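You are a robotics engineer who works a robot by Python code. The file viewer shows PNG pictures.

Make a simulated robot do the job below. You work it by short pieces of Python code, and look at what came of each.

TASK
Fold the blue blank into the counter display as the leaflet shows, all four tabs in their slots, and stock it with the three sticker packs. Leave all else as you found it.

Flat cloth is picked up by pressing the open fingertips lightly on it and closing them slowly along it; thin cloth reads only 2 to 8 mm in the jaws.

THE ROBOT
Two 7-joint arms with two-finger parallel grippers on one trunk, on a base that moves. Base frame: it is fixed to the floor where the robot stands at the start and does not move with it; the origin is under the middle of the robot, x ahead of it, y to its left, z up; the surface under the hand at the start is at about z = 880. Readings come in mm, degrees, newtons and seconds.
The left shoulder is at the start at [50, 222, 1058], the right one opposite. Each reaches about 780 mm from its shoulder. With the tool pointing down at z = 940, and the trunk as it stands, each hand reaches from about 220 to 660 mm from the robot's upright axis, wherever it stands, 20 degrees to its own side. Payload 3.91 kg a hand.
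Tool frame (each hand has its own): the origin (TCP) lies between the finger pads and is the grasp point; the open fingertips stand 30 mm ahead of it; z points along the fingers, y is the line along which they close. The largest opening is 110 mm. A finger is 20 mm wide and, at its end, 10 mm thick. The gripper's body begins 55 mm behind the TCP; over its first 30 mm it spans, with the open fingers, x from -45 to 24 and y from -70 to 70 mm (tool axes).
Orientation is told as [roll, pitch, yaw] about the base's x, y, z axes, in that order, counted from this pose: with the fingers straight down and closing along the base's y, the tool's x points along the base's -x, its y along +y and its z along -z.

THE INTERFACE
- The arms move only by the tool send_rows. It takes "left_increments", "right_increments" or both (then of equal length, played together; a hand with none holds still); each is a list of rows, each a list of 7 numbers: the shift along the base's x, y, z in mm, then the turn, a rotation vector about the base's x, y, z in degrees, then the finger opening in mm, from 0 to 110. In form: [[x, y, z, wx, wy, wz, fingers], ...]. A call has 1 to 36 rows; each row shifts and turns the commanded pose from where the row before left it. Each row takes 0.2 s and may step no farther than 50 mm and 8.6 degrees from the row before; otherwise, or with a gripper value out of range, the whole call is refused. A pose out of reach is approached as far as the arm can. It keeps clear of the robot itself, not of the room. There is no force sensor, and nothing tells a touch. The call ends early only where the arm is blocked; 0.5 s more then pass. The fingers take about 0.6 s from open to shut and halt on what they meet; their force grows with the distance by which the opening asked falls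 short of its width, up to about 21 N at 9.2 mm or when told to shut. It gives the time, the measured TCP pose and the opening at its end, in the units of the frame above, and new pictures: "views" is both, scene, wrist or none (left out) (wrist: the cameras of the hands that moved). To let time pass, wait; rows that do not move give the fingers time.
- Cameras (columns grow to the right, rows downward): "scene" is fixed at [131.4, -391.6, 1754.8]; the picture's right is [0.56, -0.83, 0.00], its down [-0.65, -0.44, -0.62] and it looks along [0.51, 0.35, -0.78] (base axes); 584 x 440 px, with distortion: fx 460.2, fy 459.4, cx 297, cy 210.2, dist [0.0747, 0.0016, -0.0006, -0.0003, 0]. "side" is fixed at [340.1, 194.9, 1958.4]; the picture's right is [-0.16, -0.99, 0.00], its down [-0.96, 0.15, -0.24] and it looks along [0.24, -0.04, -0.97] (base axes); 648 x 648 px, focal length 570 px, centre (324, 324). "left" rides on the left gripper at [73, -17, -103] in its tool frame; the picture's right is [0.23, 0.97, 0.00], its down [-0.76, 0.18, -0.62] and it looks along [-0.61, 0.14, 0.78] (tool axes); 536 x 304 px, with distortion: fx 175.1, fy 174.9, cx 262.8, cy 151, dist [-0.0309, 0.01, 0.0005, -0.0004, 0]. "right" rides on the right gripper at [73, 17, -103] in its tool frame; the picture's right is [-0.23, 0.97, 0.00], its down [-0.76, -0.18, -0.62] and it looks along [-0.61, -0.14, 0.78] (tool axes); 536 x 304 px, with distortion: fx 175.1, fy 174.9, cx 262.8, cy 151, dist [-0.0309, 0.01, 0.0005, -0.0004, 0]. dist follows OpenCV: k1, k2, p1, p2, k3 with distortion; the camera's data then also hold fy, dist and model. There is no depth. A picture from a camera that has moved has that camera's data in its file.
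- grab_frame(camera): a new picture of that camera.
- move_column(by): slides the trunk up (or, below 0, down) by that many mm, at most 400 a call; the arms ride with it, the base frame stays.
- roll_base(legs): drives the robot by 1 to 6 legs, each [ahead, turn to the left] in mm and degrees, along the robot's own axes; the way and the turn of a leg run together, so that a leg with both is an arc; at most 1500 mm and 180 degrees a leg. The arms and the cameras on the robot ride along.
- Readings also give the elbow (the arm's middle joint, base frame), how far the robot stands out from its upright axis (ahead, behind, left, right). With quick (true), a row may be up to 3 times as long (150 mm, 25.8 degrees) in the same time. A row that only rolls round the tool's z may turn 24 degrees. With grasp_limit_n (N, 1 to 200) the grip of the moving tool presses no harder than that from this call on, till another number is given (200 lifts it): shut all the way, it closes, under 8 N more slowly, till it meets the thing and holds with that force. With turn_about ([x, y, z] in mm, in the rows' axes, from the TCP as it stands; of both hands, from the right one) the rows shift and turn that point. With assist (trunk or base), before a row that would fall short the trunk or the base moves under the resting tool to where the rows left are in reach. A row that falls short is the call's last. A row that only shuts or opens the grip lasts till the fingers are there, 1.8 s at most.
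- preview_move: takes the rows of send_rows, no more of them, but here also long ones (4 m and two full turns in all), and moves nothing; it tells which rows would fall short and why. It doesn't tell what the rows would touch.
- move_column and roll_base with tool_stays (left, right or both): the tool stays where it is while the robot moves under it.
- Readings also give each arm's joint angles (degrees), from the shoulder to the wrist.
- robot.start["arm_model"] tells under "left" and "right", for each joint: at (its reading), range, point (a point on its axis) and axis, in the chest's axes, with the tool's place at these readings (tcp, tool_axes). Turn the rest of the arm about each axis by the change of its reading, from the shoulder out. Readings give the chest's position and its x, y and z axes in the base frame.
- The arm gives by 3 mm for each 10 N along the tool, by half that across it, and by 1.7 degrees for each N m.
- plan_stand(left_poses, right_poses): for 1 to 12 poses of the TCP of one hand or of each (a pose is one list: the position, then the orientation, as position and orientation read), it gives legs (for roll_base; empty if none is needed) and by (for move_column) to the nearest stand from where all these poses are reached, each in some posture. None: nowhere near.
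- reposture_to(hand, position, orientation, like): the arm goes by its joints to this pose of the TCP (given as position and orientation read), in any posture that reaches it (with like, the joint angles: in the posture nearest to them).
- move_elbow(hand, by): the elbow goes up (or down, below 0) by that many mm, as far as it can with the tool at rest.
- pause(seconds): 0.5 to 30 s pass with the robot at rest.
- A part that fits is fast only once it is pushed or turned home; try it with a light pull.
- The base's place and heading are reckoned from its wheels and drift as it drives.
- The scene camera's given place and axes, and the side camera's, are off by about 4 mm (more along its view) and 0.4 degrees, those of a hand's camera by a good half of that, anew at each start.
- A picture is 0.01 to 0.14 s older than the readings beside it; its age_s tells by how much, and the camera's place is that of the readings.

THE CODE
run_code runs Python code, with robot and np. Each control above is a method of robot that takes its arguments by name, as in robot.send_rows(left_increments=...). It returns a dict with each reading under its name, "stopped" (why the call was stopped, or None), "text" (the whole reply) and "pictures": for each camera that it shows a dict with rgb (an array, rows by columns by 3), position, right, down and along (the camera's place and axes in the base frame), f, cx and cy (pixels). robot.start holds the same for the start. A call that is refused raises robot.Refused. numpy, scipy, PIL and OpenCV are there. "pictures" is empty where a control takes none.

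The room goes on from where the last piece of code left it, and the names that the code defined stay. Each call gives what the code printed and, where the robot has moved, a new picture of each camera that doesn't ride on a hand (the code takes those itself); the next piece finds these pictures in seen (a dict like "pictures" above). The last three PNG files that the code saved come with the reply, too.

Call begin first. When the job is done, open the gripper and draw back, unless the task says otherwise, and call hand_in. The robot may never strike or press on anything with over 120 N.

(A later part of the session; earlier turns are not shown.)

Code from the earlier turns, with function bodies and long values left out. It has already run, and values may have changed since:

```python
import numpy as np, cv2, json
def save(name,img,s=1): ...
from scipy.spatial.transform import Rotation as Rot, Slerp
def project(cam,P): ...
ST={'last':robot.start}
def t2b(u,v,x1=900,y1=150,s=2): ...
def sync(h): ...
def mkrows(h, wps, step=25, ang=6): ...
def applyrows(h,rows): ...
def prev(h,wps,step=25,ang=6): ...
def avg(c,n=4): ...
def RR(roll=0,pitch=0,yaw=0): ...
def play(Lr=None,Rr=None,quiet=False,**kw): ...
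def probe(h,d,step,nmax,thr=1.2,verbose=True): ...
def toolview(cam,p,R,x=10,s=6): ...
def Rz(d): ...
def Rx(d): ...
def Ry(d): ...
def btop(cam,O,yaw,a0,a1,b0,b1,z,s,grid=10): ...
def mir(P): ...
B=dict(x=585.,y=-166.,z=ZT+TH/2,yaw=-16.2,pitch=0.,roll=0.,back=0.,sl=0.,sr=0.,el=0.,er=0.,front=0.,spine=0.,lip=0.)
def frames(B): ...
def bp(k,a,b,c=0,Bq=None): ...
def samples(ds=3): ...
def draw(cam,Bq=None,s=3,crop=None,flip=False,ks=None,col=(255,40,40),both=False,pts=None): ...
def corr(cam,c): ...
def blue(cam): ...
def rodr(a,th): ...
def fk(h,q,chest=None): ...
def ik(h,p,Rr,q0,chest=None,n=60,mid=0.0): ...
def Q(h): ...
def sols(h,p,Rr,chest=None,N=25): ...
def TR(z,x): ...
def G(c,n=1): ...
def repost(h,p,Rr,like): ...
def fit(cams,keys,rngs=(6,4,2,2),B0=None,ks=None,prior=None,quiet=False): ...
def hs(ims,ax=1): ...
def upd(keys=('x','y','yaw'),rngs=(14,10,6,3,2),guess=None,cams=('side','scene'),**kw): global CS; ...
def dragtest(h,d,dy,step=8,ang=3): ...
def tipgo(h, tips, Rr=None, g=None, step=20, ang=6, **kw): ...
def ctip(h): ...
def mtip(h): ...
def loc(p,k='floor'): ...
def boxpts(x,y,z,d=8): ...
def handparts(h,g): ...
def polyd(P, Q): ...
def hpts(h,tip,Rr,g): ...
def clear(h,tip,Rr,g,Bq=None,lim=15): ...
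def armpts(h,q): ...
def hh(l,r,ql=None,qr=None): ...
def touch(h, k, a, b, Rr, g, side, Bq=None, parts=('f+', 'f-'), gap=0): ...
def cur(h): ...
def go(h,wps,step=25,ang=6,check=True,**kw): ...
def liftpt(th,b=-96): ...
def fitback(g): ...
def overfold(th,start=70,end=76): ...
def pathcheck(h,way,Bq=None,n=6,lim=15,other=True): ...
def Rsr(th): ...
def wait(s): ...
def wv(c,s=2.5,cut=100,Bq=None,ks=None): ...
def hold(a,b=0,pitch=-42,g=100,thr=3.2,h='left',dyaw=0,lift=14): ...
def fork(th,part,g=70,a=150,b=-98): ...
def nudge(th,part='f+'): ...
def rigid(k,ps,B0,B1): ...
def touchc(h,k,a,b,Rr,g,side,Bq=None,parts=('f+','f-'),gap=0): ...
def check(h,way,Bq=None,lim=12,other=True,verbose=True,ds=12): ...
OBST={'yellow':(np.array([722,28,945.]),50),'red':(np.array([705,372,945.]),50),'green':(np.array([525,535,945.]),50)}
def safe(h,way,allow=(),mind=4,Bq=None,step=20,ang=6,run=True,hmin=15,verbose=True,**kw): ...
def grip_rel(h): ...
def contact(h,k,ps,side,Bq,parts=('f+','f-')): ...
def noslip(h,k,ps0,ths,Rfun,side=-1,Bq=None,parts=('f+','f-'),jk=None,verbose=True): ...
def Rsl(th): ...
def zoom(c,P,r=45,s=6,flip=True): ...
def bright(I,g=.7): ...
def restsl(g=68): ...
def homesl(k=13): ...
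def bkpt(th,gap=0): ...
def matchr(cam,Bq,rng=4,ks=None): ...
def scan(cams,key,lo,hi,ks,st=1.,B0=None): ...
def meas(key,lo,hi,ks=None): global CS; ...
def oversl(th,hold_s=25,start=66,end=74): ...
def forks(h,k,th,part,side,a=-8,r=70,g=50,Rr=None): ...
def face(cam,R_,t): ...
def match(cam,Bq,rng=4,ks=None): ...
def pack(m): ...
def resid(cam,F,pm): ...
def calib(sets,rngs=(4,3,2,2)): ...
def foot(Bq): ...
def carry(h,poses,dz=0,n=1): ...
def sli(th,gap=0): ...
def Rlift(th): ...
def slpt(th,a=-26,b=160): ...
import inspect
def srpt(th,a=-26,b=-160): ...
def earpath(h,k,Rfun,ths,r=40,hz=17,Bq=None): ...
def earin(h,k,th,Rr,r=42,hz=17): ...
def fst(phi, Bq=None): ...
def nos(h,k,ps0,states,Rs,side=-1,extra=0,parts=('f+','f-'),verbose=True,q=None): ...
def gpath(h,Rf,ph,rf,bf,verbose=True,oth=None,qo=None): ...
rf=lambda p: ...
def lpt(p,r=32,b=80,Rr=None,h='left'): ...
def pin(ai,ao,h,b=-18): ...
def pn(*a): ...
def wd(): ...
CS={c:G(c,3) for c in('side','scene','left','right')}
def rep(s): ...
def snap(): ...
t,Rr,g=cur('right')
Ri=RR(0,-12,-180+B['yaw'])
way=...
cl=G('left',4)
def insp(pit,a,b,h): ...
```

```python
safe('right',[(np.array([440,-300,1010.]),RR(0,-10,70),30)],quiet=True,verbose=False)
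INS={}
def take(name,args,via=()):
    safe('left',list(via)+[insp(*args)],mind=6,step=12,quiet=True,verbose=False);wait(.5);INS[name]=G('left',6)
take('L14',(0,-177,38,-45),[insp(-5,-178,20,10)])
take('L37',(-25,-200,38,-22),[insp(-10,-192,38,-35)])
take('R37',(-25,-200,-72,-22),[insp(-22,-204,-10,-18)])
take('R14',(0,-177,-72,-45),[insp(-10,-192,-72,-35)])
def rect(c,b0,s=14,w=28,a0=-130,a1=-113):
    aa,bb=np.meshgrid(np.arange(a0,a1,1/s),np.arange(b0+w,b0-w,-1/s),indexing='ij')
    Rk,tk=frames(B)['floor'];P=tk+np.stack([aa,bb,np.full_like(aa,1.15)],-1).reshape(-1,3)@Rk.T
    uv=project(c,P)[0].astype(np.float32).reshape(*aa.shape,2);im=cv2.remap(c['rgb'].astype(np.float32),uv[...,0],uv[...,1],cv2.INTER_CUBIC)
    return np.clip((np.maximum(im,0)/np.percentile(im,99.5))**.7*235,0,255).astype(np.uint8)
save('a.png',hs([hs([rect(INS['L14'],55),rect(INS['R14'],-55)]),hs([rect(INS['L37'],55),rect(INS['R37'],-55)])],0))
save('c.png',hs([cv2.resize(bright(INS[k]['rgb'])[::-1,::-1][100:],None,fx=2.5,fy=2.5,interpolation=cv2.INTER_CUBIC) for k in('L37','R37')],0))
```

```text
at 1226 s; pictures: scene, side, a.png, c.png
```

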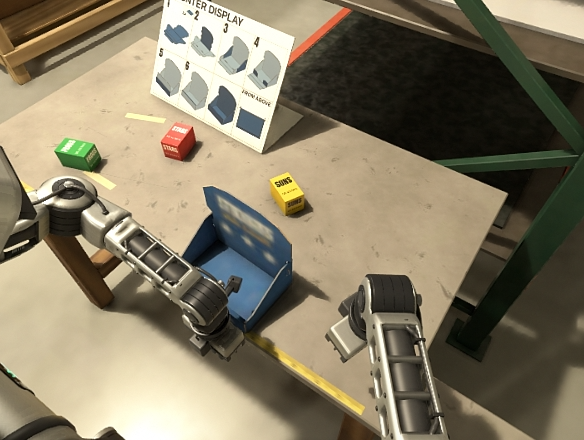

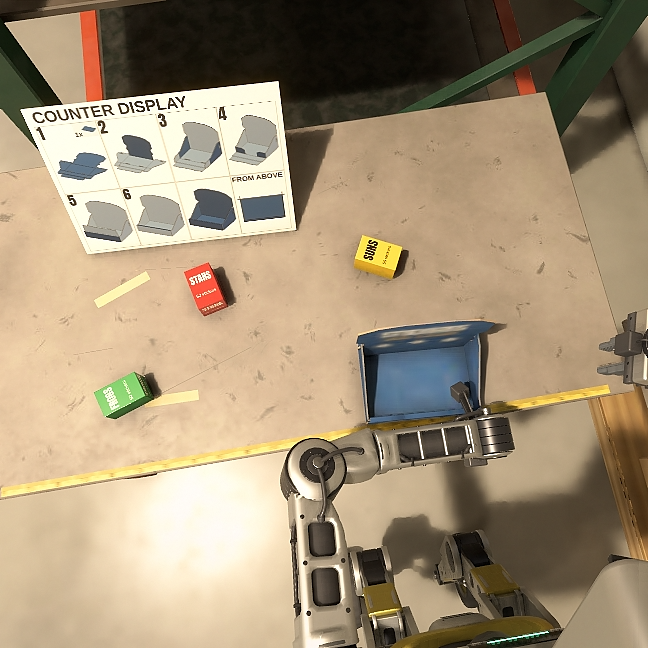

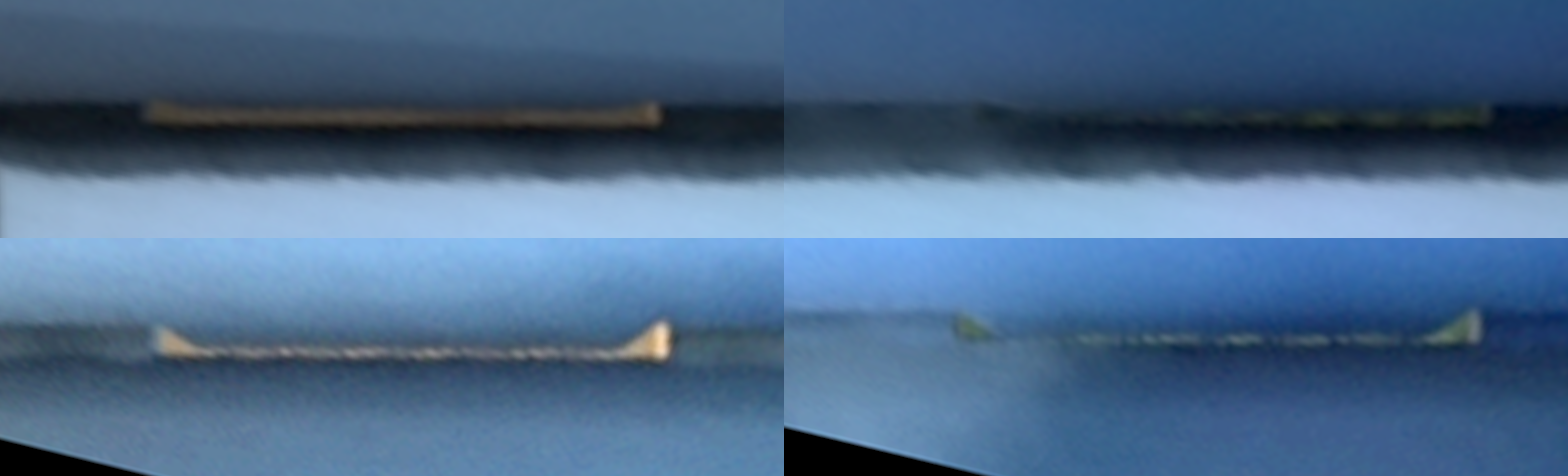

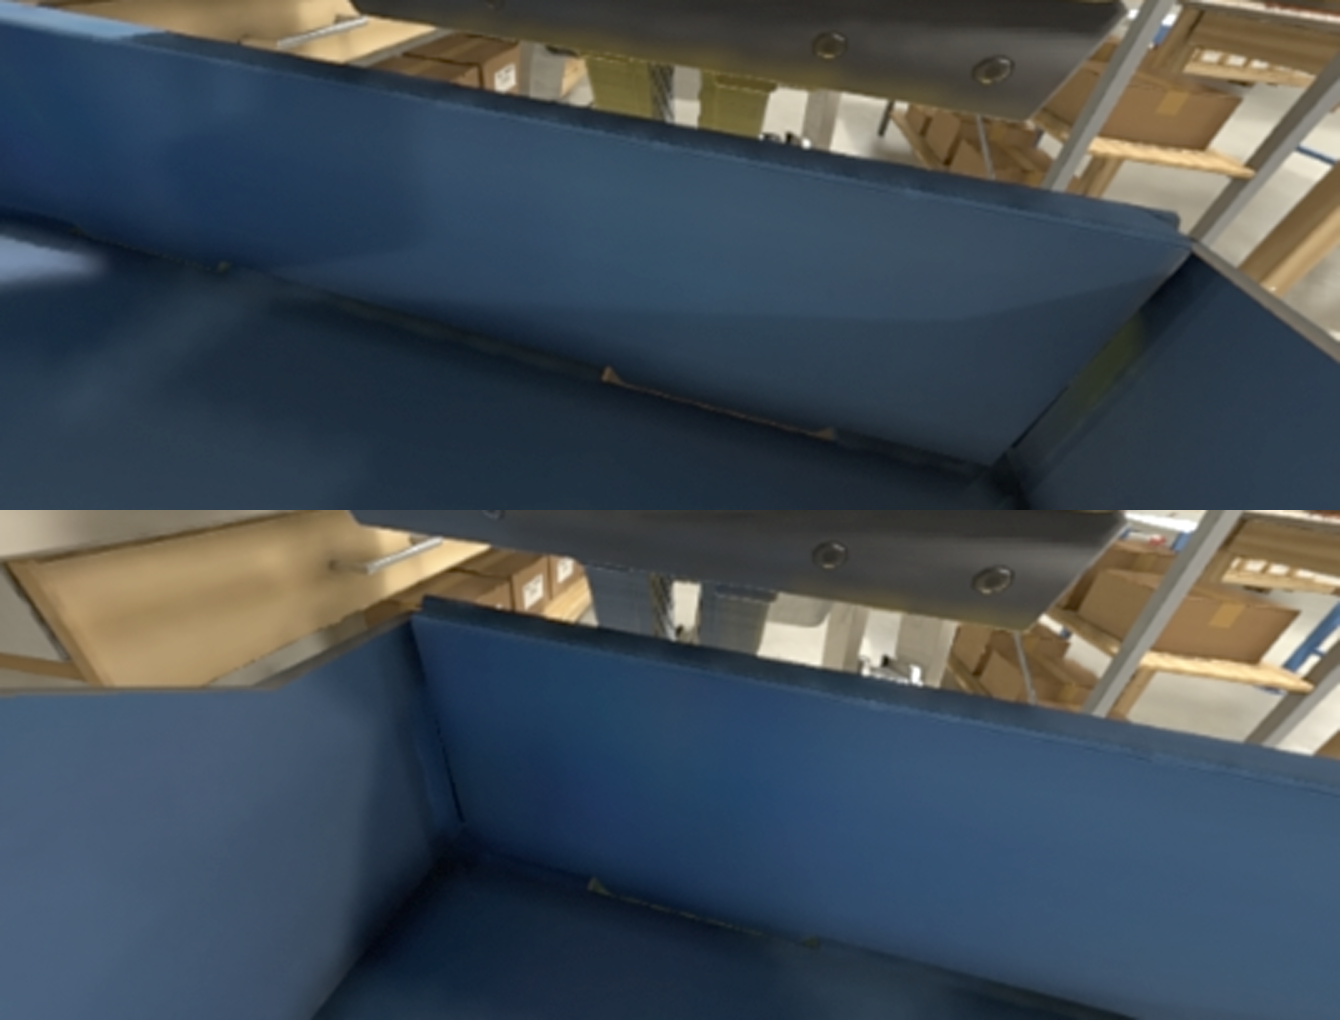

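```python
safe('left',[insp(-10,-192,-72,-35),insp(-22,-204,-10,-18),insp(-25,-200,45,-22)],mind=6,step=15,quiet=True,verbose=False)
Rk,tk=frames(B)['floor']
Rp_=Rot.from_rotvec(Rk[:,1]*14,degrees=True).as_matrix()@RR(0,-28,90+B['yaw'])
print(Rp_[:,2])
# lowest edge of inner finger (f-), its middle over the spine's inner edge
g=0
e=Rp_@np.array([10,-4.5,0])
def ppt(h,b=-72,a=-122.5):return (bp('floor',a,b,h)-e,Rp_,g)
safe('right',[(ppt(110)[0]+[0,-70,0],Rp_,0),ppt(75),ppt(53)],run=False,allow=('spine','lip','front'))
```

```text
[-0.18095984  0.48299473 -0.85672028]
  right 0 [ 399. -131.  997.] {} ik 0.0 mg 36 hh 107 [79, 53, -83, 104, 111, -75, -35]
  right 1 [399. -61. 962.] {} ik 0.0 mg 40 hh 32 [74, 42, -82, 102, 103, -71, -27]
  right 2 [399. -61. 940.] {'f+:front': 10.5, 'f+:spine': 8.9, 'f+:lip': 9.9, 'f-:front': 10.5, 'f-:spine': 8.1, 'f-:lip': 8.8} ik 0.0 mg 42 hh 29 [70, 41, -82, 101, 100, -70, -29]
at 1229 s; pictures: scene, side
```

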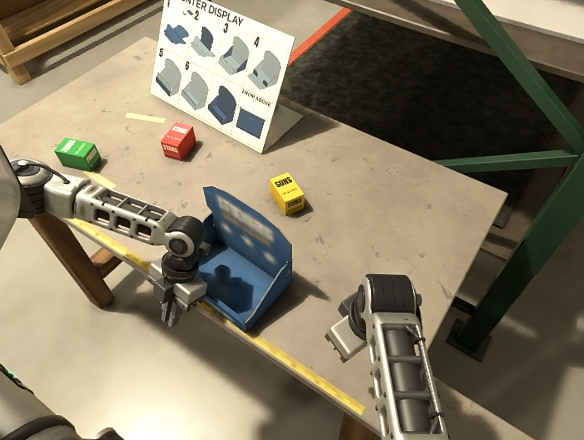

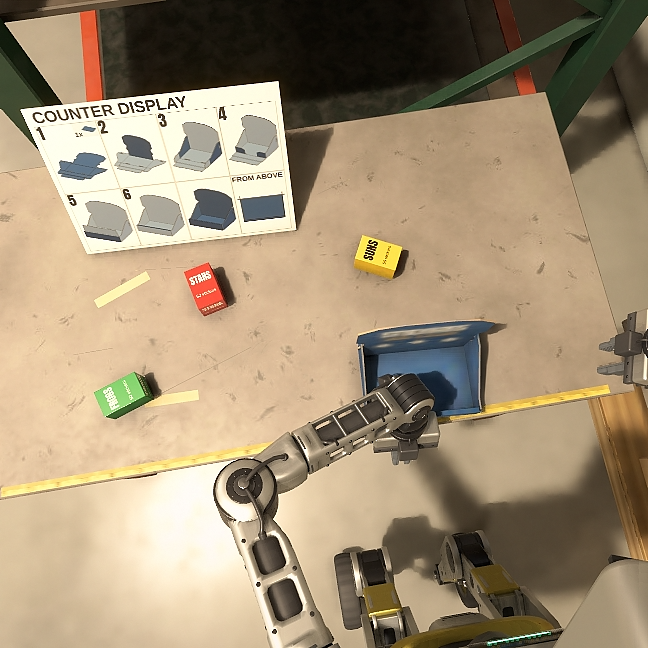

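```python
safe('right',[(ppt(110)[0]+[0,-70,0],Rp_,0),ppt(75),ppt(53)],allow=('spine','lip','front'),verbose=False,quiet=True)
wait(.5)
e0=mtip('right')-ctip('right');print(e0)
ims=[rect(G('left',5),55)]
for h in (49,46.5,45,43.5,42,40.5,39):
    p=ppt(h);tipgo('right',[(p[0]-[e0[0],0,0],p[1],0)],step=3,quiet=True)
    print(h,np.round(loc(mtip('right')+e),1),np.round(mtip('right')-ctip('right'),1))
    if h in(43.5,40.5,39):ims.append(rect(G('left',5),55))
save('a.png',hs([hs(ims[:2]),hs(ims[2:])],0))
cr=G('right',3);save('b.png',bright(zoom(cr,bp('floor',-125,-90,44),r=35,s=10)))
```

```text
[0.86846047 1.9975588  0.01754822]
49 [-123.9  -70.1   47.9] [-0.4  2.  -1.1]
46.5 [-122.9  -69.9   45.5] [ 0.6  2.2 -1. ]
45 [-123.8  -69.8   45.6] [-0.3  2.3  0.6]
43.5 [-123.8  -69.8   45.3] [-0.3  2.3  1.8]
42 [-123.4  -70.1   44.7] [0.1 2.  2.7]
40.5 [-123.1  -70.    44.6] [0.4 2.  4.1]
39 [-123.1  -70.1   44.6] [0.4 2.  5.6]
at 1236 s; pictures: scene, side, a.png, b.png
```

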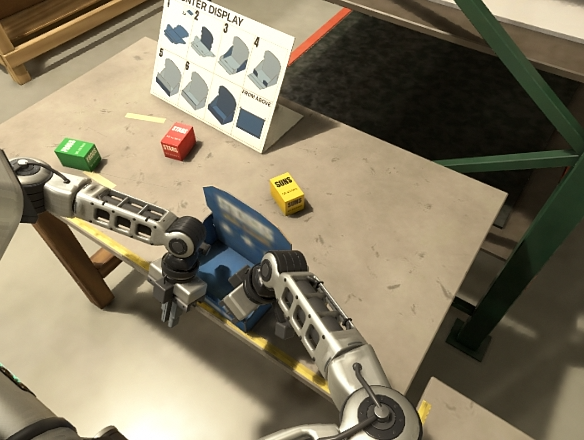

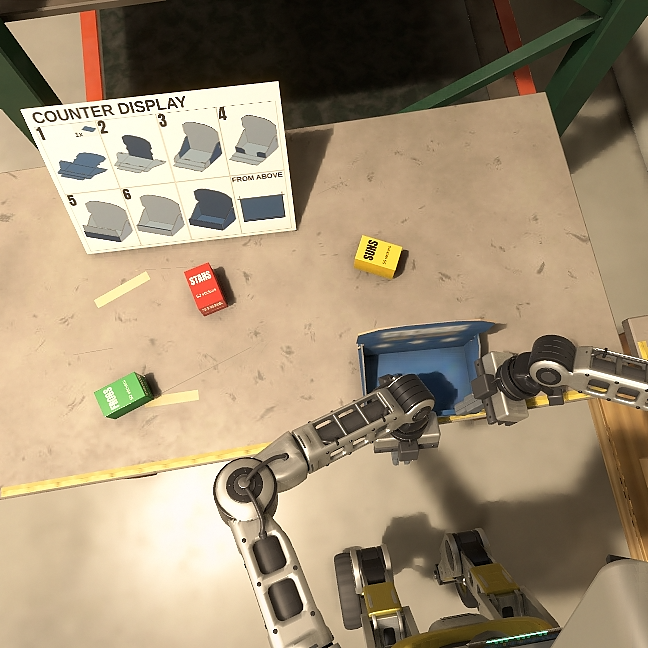

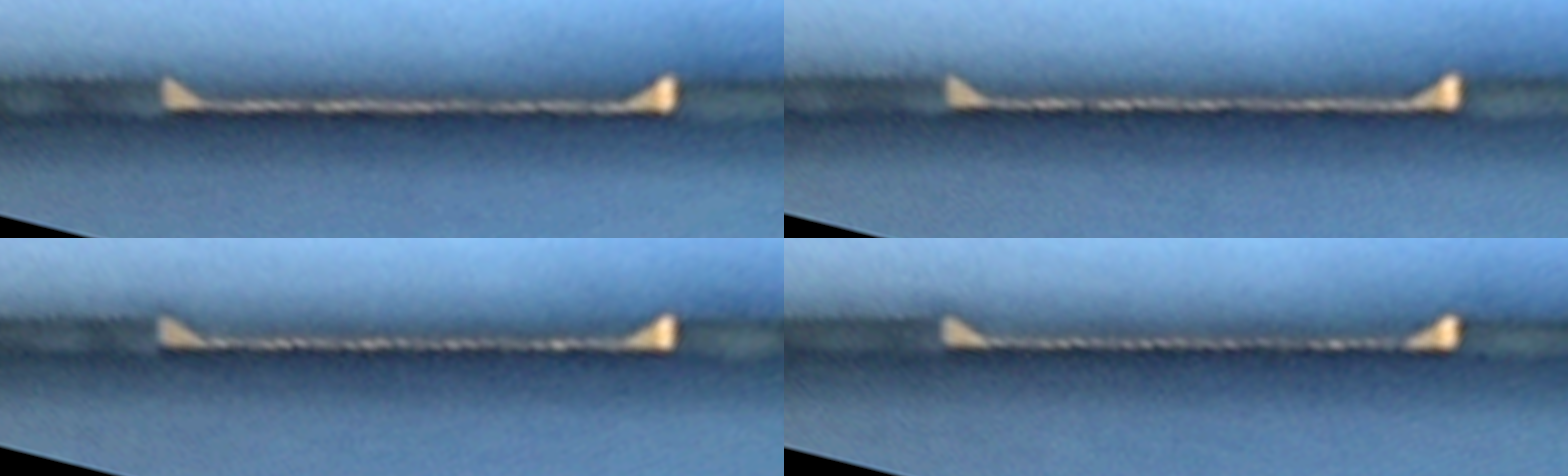

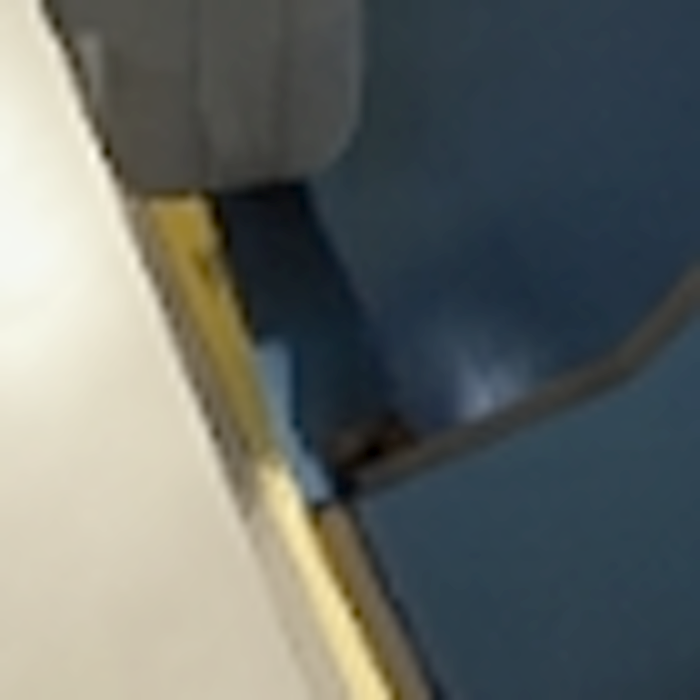

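```python
def prof(c,b0=55):
    s=20;aa,bb=np.meshgrid(np.arange(-128,-117,1/s),np.arange(b0-12,b0+12,.5),indexing='ij')
    Rk,tk=frames(B)['floor'];P=tk+np.stack([aa,bb,np.full_like(aa,1.15)],-1).reshape(-1,3)@Rk.T
    uv=project(c,P)[0].astype(np.float32).reshape(*aa.shape,2);im=cv2.remap(c['rgb'].astype(np.float32),uv[...,0],uv[...,1],cv2.INTER_CUBIC).mean(1)
    v=im[:,0]-.45*im[:,2];v=v-np.median(v);j=np.argmax(v);return round(float(v[max(0,j-25):j+25].sum()/s),2),round(float(aa[j,0]),2)
print('free',prof(INS['L37']))
ims=[]
for h in (39,37,35,33):
    p=ppt(h);tipgo('right',[(p[0]-[e0[0],0,0],p[1],0)],step=3,quiet=True);wait(1)
    c=G('left',5);ims.append(rect(c,55))
    print(h,np.round(loc(mtip('right')+e),1),np.round(mtip('right')-ctip('right'),1),prof(c))
save('a.png',hs([hs(ims[:2]),hs(ims[2:])],0))
cr=G('right',3);save('b.png',bright(zoom(cr,bp('floor',-125,-90,44),r=35,s=10)))
```

```text
free (6.61, -121.85)
39 [-123.1  -70.    44.6] [0.4 2.  5.6] (5.18, -122.55)
37 [-123.   -70.    44.5] [0.5 2.  7.5] (5.44, -122.0)
35 [-123.   -70.1   44.4] [0.5 2.  9.4] (6.36, -122.0)
33 [-122.1  -69.9   43. ] [ 1.4  2.1 10. ] (2.8, -122.0)
at 1242 s; pictures: scene, side, a.png, b.png
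```

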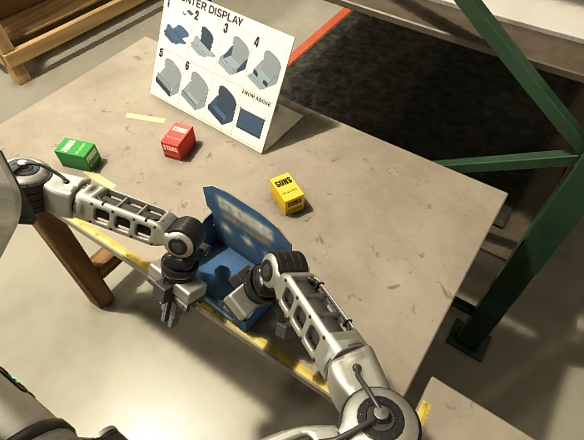

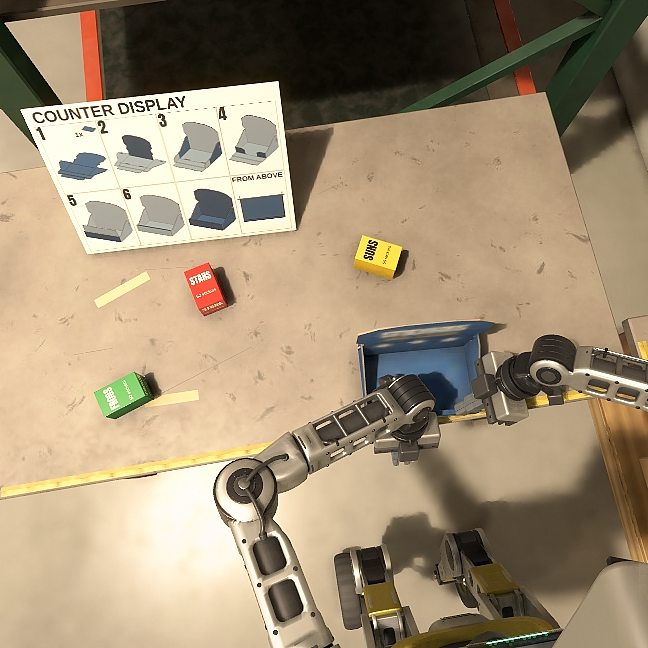

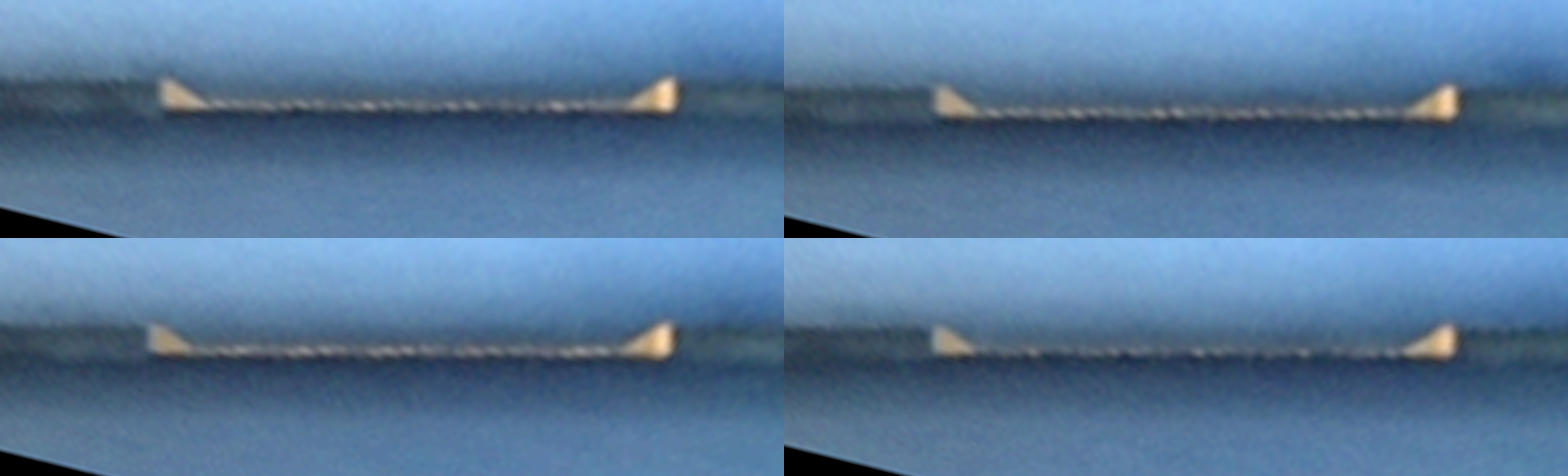

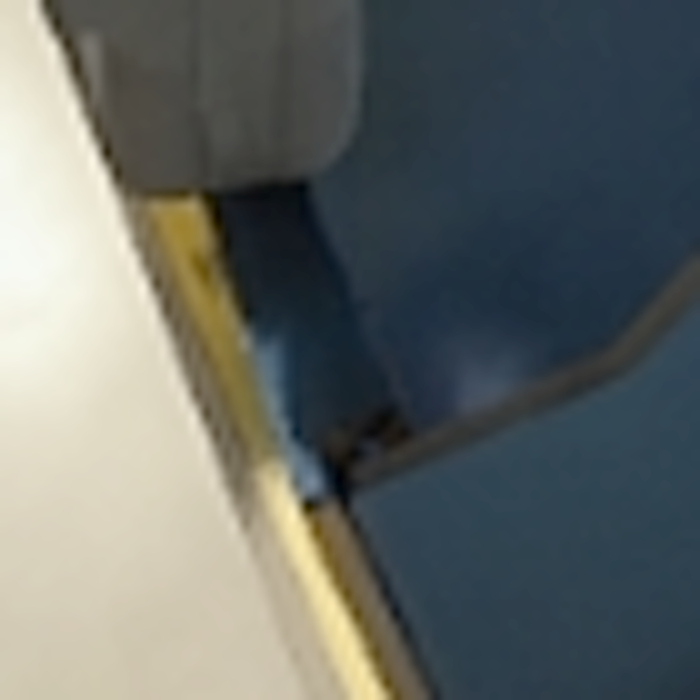

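```python
p=ppt(37);tipgo('right',[(p[0]-[e0[0],0,0],p[1],0)],step=3,quiet=True);wait(25)
c=G('left',5);ims=[rect(c,55)];print(prof(c))
tipgo('right',[(ppt(h)[0]-[e0[0],0,0],Rp_,0) for h in (42,47,55)],step=3,quiet=True);wait(2)
c=G('left',5);ims.append(rect(c,55));print(prof(c))
safe('right',[ppt(80),(ppt(120)[0]+[20,-110,0],RR(0,-20,85),0)],quiet=True,verbose=False);wait(8)
c=G('left',5);ims.append(rect(c,55));print(prof(c))
save('a.png',hs(ims,0))
```

```text
(1.97, -121.9)
(3.19, -121.7)
(3.31, -121.65)
at 1282 s; pictures: scene, side, a.png
```

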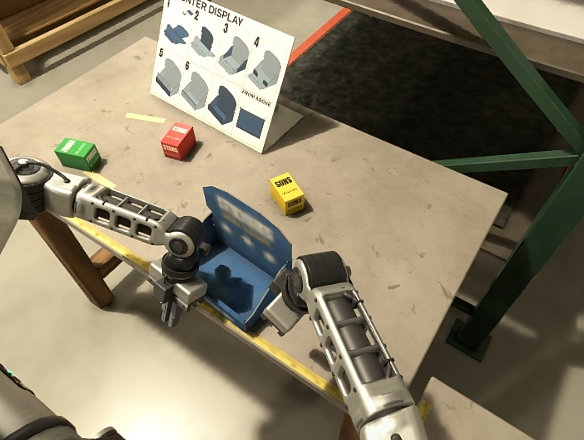

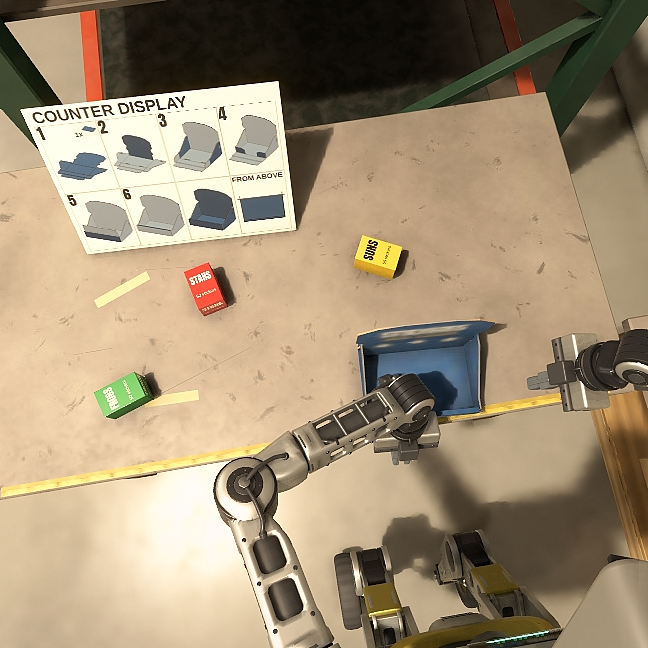

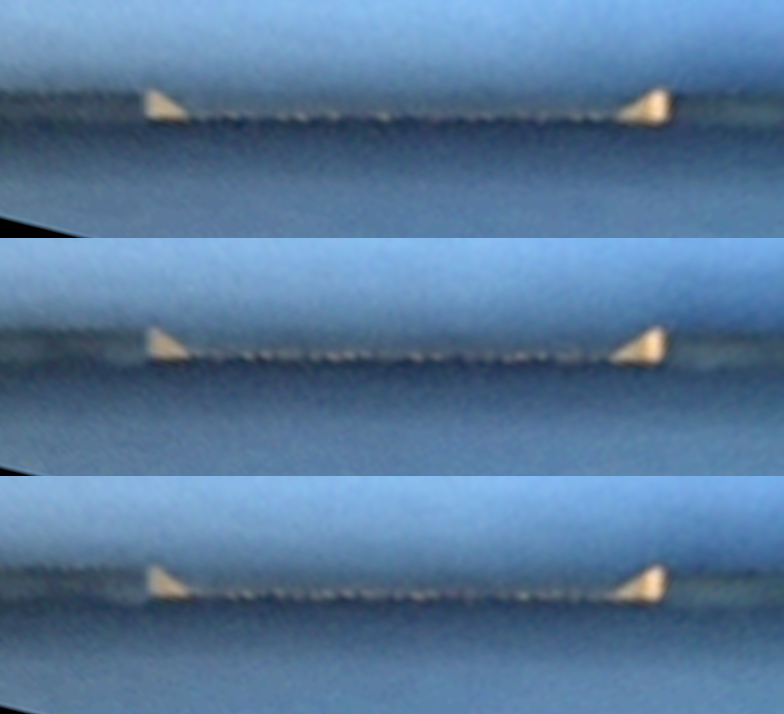

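```python
def endon(lean,px,pz,g=70):
    Rr=RR(0,-lean,-90+B['yaw']);P=bp('floor',-126.5,98,44);tcp=P-Rr@np.array([px,-17,pz]);return (tcp+Rr[:,2]*30,Rr,g)
for a in ((60,48,-35),(55,50,-30),(65,50,-30),(60,52,-25),(55,52,-38)):
    p=endon(*a);q,e_,m=ik('left',p[0]-p[1][:,2]*30,p[1],np.array([50,55,-70,110,105,-45,-55.]),mid=.1,n=100);c=loc(p[0]+p[1]@np.array([73,-17,-133]))
    print(a,np.round(loc(p[0])),clear('left',*p,lim=16),round(e_,1),round(m),np.round(c))
```

```text
(60, 48, -35) [-110.   18.   53.] {'f-:front': 12.7, 'f-:spine': 13.7, 'body:sl': 0.0} 0.0 48 [-127.  169.   56.]
(55, 50, -30) [-110.   20.   51.] {'f-:front': 12.7, 'f-:spine': 13.7, 'body:sl': 0.1} 0.0 46 [-127.  171.   67.]
(65, 50, -30) [-110.   22.   64.] {'body:sl': 4.5} 0.0 48 [-127.  174.   54.]
(60, 52, -25) [-109.   24.   62.] {'f-:front': 15.5, 'f-:spine': 15.8, 'body:sl': 6.6} 0.0 47 [-126.  176.   65.]
(55, 52, -38) [-110.   12.   48.] {'f-:front': 12.7, 'f-:spine': 13.7, 'body:sl': 0.9} 0.0 46 [-127.  163.   64.]
at 1282 s; pictures: none, as the robot has not moved
```

```python
p=endon(63,56,-20);p=(p[0]+[-4,0,0],p[1],70);print(clear('left',*p,lim=20))
way=[insp(-20,-205,45,30),(bp('floor',-190,90,110),RR(0,-10,-165),10),(bp('floor',-150,130,130),RR(0,-25,-110),40),(p[0]+[0,50,45],p[1],70),p]
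safe('left',way,mind=6,step=15,quiet=True)
wait(.5);cl=G('left',5)
z=zoom(cl,bp('floor',-126.5,98,42),r=30,s=14)
save('a.png',bright(z));save('b.png',wv(cl,cut=60))
```

```text
{'body:sl': 13.4}
  left 0 [328.  52. 912.] {} ik 0.0 mg 28 hh 141 [81, 23, -98, 101, 99, -86, -107]
  left 1 [346.  96. 992.] {} ik 0.0 mg 29 hh 149 [94, 36, -97, 114, 102, -85, -88]
  left 2 [ 388.  133. 1012.] {} ik 0.0 mg 30 hh 179 [88, 54, -88, 110, 109, -76, -56]
  left 3 [418.  79. 998.] {} ik 0.0 mg 35 hh 236 [54, 55, -65, 101, 127, -56, -72]
  left 4 [418.  29. 953.] {} ik 0.0 mg 40 hh 192 [43, 44, -57, 98, 113, -55, -68]
at 1289 s; pictures: scene, side, a.png, b.png
```

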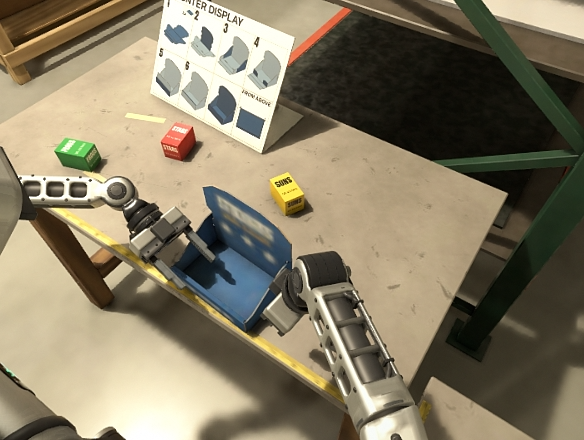

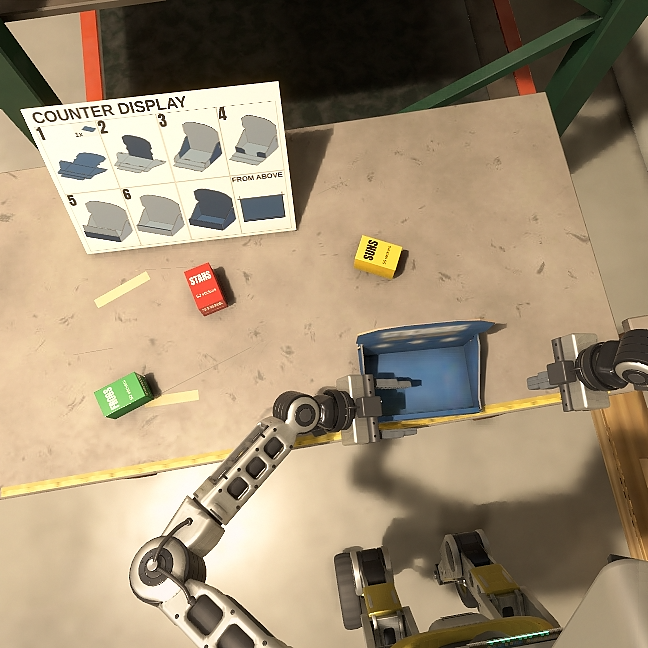

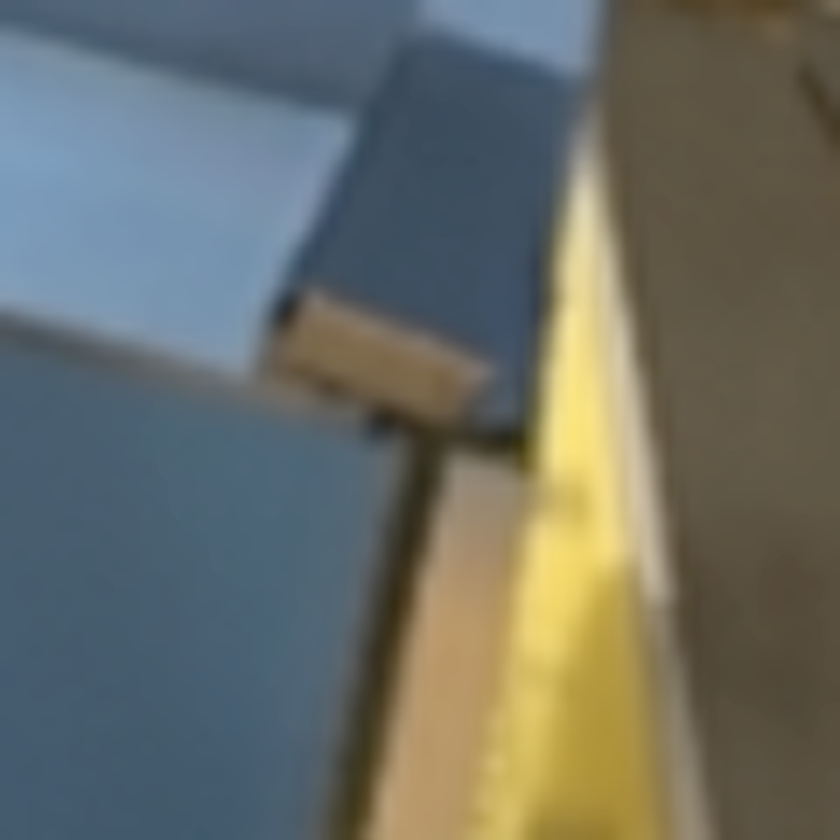

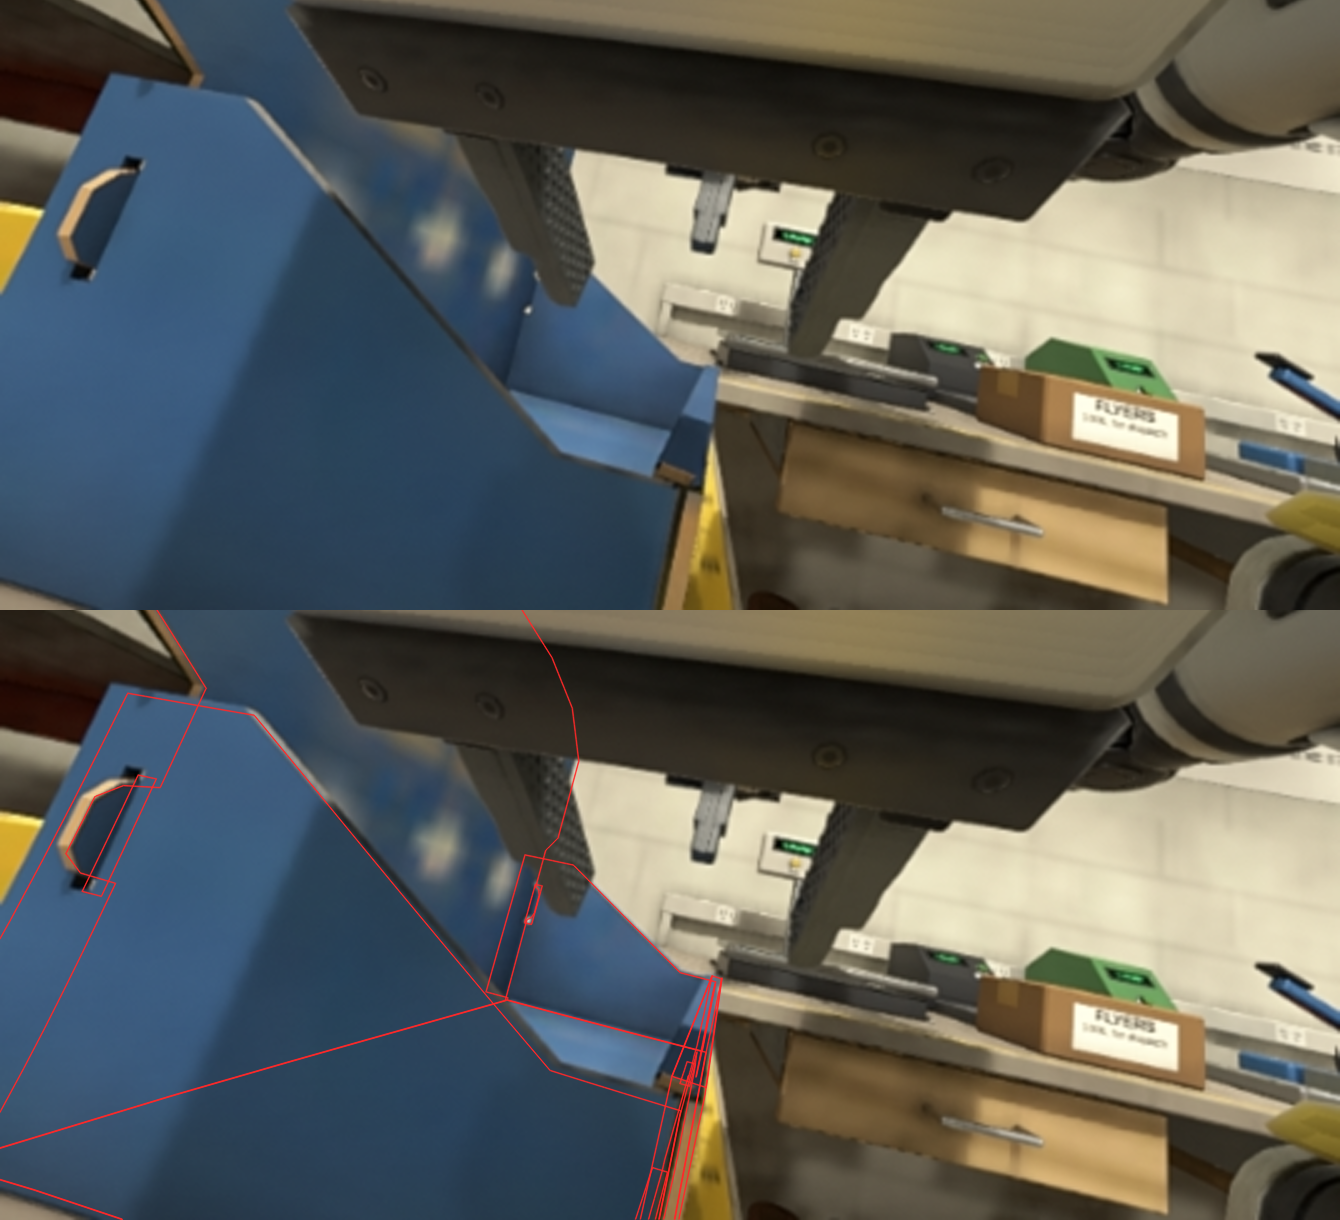

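```python
safe('right',[(np.array([440,-260,1010.]),RR(0,-15,80),0)],quiet=True,verbose=False)
p=cur('left')
way=[(p[0]+[0,50,45],p[1],70),(bp('floor',-150,130,130),RR(0,-25,-110),40),(bp('floor',-190,90,110),RR(0,-10,-165),10),insp(-5,-185,38,30)]
INS0=dict(INS)
take('L14',(0,-177,38,-45),way)
take('L37',(-25,-200,38,-22),[insp(-10,-192,38,-35)])
def prof2(c,b0,b1):
    s=20;aa,bb=np.meshgrid(np.arange(-128,-117,1/s),np.arange(b0,b1,.25),indexing='ij')
    Rk,tk=frames(B)['floor'];P=tk+np.stack([aa,bb,np.full_like(aa,1.15)],-1).reshape(-1,3)@Rk.T
    uv=project(c,P)[0].astype(np.float32).reshape(*aa.shape,2);return aa[:,0],cv2.remap(c['rgb'].astype(np.float32),uv[...,0],uv[...,1],cv2.INTER_CUBIC).mean(1)
save('a.png',hs([hs([rect(INS0['L14'],55),rect(INS['L14'],55)]),hs([rect(INS0['L37'],55),rect(INS['L37'],55)])],0))
for k in('L14','L37'):print(k,prof(INS0[k]),prof(INS[k]))
```

```text
L14 (9.61, -117.05) (11.24, -117.05)
L37 (6.61, -121.85) (1.51, -120.0)
at 1301 s; pictures: scene, side, a.png
```

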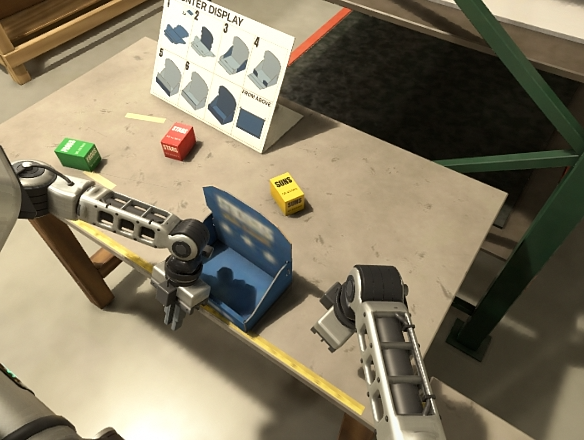

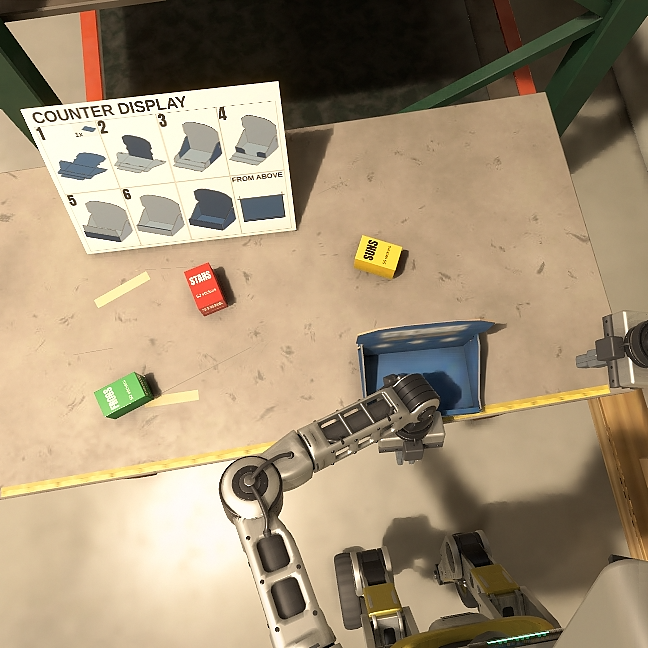

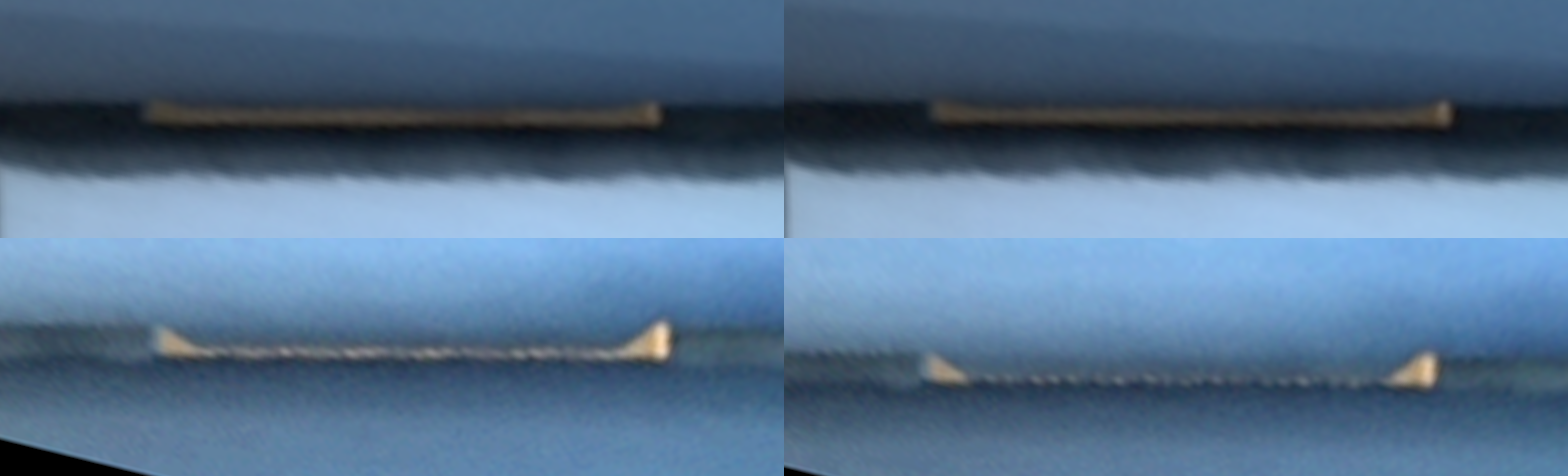

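```python
safe('left',[insp(-25,-200,45,-22)],mind=6,quiet=True,verbose=False)
upd(('x','y','yaw'),rngs=(4,3,2),ks=['floor','back','sl','sr','front']);B.update(x=B['x']+.3)
safe('right',[(ppt(110)[0]+[0,-70,0],Rp_,0),ppt(75),ppt(53)],allow=('spine','lip','front'),verbose=False,quiet=True)
wait(.5);e0=mtip('right')-ctip('right');print(e0)
def tri_(c):
    a,im=prof2(c,55-19,55-15);v=im[:,0]-.45*im[:,2];v=np.maximum(v-np.median(v),0);a2,im2=prof2(c,55+15,55+19);v2=im2[:,0]-.45*im2[:,2];v2=np.maximum(v2-np.median(v2),0)
    return prof(c)[0]
c=G('left',5);ims=[rect(c,55)];print(prof(c))
tipgo('right',[(ppt(h)[0]-[e0[0],0,0],Rp_,0) for h in (47,42,38,35,33)],step=2.5,quiet=True)
for i in range(3):
    wait(20);c=G('left',5);print(np.round(loc(mtip('right')+e),1),np.round(mtip('right')-ctip('right'),1),prof(c))
ims.append(rect(c,55))
tipgo('right',[(ppt(h)[0]-[e0[0],0,0],Rp_,0) for h in (38,42,47,55)],step=3,quiet=True);wait(5)
c=G('left',5);ims.append(rect(c,55));print(prof(c))
save('a.png',hs(ims,0))
```

```text
{'x': 529.4, 'y': -5.9, 'yaw': -3.9} [(204, 0.27), (312, 0.3)]
[0.29765145 0.56088909 0.03770903]
(2.55, -122.55)
[-120.5  -69.7   43. ] [ 2.5  2.1 10. ] (0.95, -123.4)
[-120.3  -69.3   43.1] [ 2.7  2.6 10.1] (1.0, -123.35)
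[-120.2  -69.2   43. ] [ 2.8  2.7 10. ] (1.25, -123.4)
(1.13, -122.6)
at 1375 s; pictures: scene, side, a.png
```

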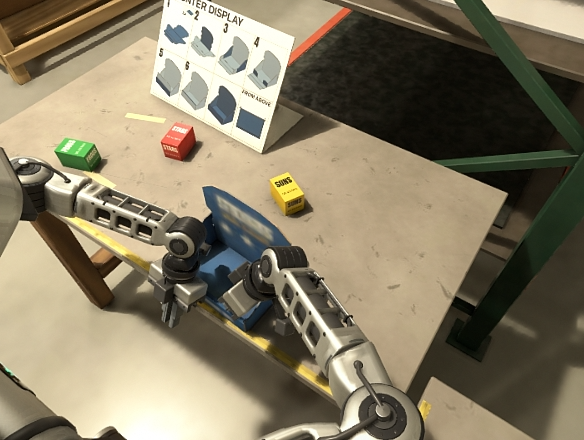

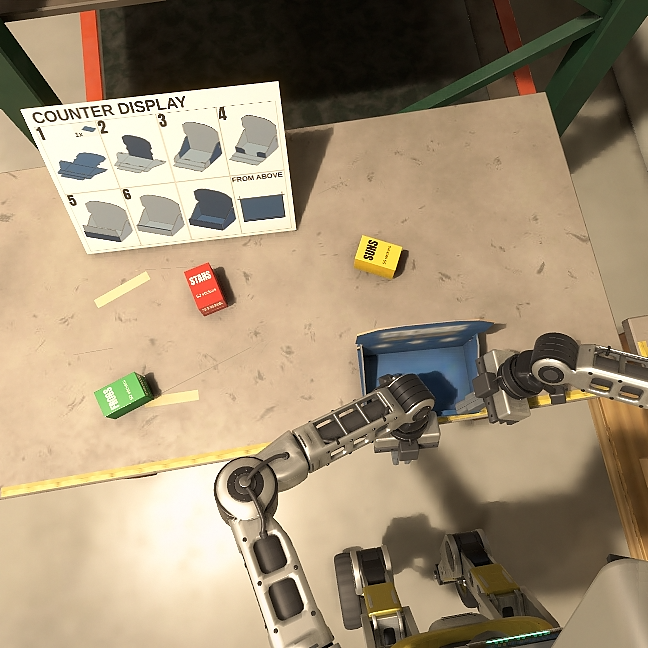

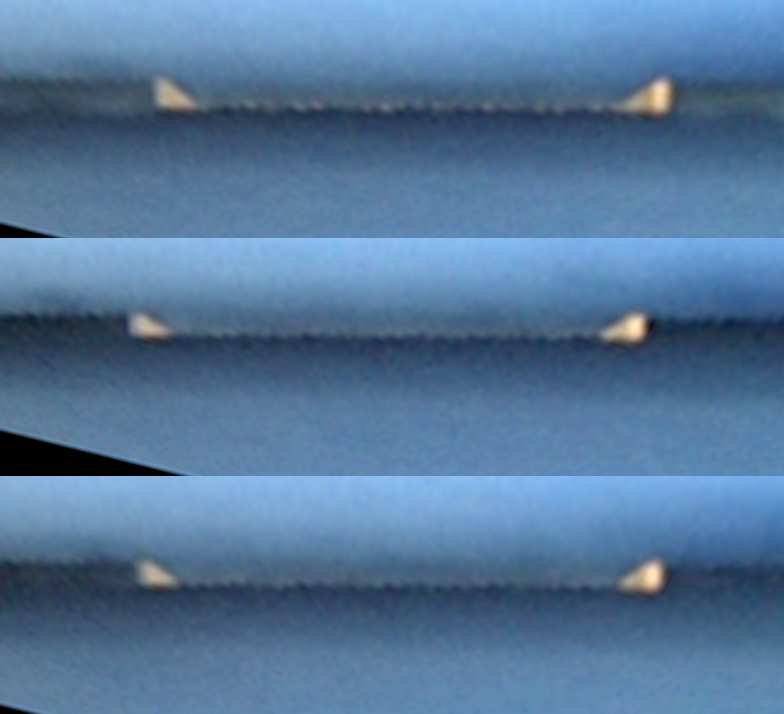

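```python
safe('right',[ppt(80),(ppt(120)[0]+[20,-110,0],RR(0,-20,85),0),(np.array([440,-300,1020.]),RR(0,-15,60),0)],quiet=True,verbose=False)
safe('left',[insp(-20,-205,45,30),(bp('floor',-190,90,110),RR(0,-10,-165),10),(np.array([380,200,1030.]),RR(0,-10,-90),40),(np.array([400,300,1040.]),RR(0,-15,-10),80)],mind=6,quiet=True,verbose=False)
upd(('x','y','yaw','back'),rngs=(4,3,2),ks=['floor','back','sl','sr','front'])
CS={c:G(c,4) for c in('side','scene')}
print(OBST);print(ST['last']['text'][-900:])
ims=[]
for n,P in (('yellow',(722,28,910)),('red',(705,372,910)),('green',(525,535,910))):
    ims.append(hs([zoom(CS[c],np.array(P,float),r=36,s=6,flip=False) for c in('side','scene')],0))
    print(n,[np.round(project(CS[c],np.array(P,float))[0][0],1) for c in('side','scene')])
save('a.png',hs(ims))
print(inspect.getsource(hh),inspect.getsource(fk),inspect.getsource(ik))
```

```text
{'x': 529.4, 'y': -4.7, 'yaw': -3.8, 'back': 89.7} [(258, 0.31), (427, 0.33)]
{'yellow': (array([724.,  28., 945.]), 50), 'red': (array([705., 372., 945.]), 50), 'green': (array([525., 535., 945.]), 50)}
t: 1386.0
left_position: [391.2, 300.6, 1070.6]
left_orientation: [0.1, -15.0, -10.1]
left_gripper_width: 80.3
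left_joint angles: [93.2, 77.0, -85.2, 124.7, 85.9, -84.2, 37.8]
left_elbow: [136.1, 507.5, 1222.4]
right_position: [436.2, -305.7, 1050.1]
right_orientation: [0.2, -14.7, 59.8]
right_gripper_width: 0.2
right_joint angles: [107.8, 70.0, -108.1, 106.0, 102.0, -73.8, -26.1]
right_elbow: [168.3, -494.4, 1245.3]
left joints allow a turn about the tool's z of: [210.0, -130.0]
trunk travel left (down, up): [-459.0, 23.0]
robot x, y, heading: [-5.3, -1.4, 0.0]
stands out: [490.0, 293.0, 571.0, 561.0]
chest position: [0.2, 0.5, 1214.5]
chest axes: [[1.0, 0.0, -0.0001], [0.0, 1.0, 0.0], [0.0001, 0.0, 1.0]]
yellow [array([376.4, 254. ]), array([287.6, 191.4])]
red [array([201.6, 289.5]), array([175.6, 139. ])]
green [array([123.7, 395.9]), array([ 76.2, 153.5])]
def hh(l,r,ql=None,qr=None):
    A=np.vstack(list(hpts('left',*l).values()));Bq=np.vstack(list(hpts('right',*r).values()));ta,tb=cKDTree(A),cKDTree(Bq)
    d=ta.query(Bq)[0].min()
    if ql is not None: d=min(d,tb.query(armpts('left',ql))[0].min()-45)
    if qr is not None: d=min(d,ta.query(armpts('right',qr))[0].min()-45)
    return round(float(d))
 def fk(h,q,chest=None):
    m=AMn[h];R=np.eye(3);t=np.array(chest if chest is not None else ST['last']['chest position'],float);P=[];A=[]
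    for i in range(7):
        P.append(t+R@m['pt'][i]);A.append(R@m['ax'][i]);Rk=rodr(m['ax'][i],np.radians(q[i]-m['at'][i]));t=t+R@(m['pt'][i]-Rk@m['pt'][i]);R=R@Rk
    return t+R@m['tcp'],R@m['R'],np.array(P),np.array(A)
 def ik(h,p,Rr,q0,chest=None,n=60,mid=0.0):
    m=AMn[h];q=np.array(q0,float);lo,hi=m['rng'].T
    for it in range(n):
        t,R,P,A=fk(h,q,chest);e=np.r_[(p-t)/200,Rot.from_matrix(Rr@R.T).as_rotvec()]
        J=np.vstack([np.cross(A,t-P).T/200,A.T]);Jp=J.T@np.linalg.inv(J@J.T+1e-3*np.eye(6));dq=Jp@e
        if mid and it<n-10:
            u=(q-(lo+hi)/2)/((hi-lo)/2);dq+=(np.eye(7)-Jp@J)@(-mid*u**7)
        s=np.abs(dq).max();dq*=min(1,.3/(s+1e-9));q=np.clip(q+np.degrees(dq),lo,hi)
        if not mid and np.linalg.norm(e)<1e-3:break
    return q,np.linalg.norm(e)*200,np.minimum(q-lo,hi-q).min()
at 1386 s; pictures: scene, side, a.png
```

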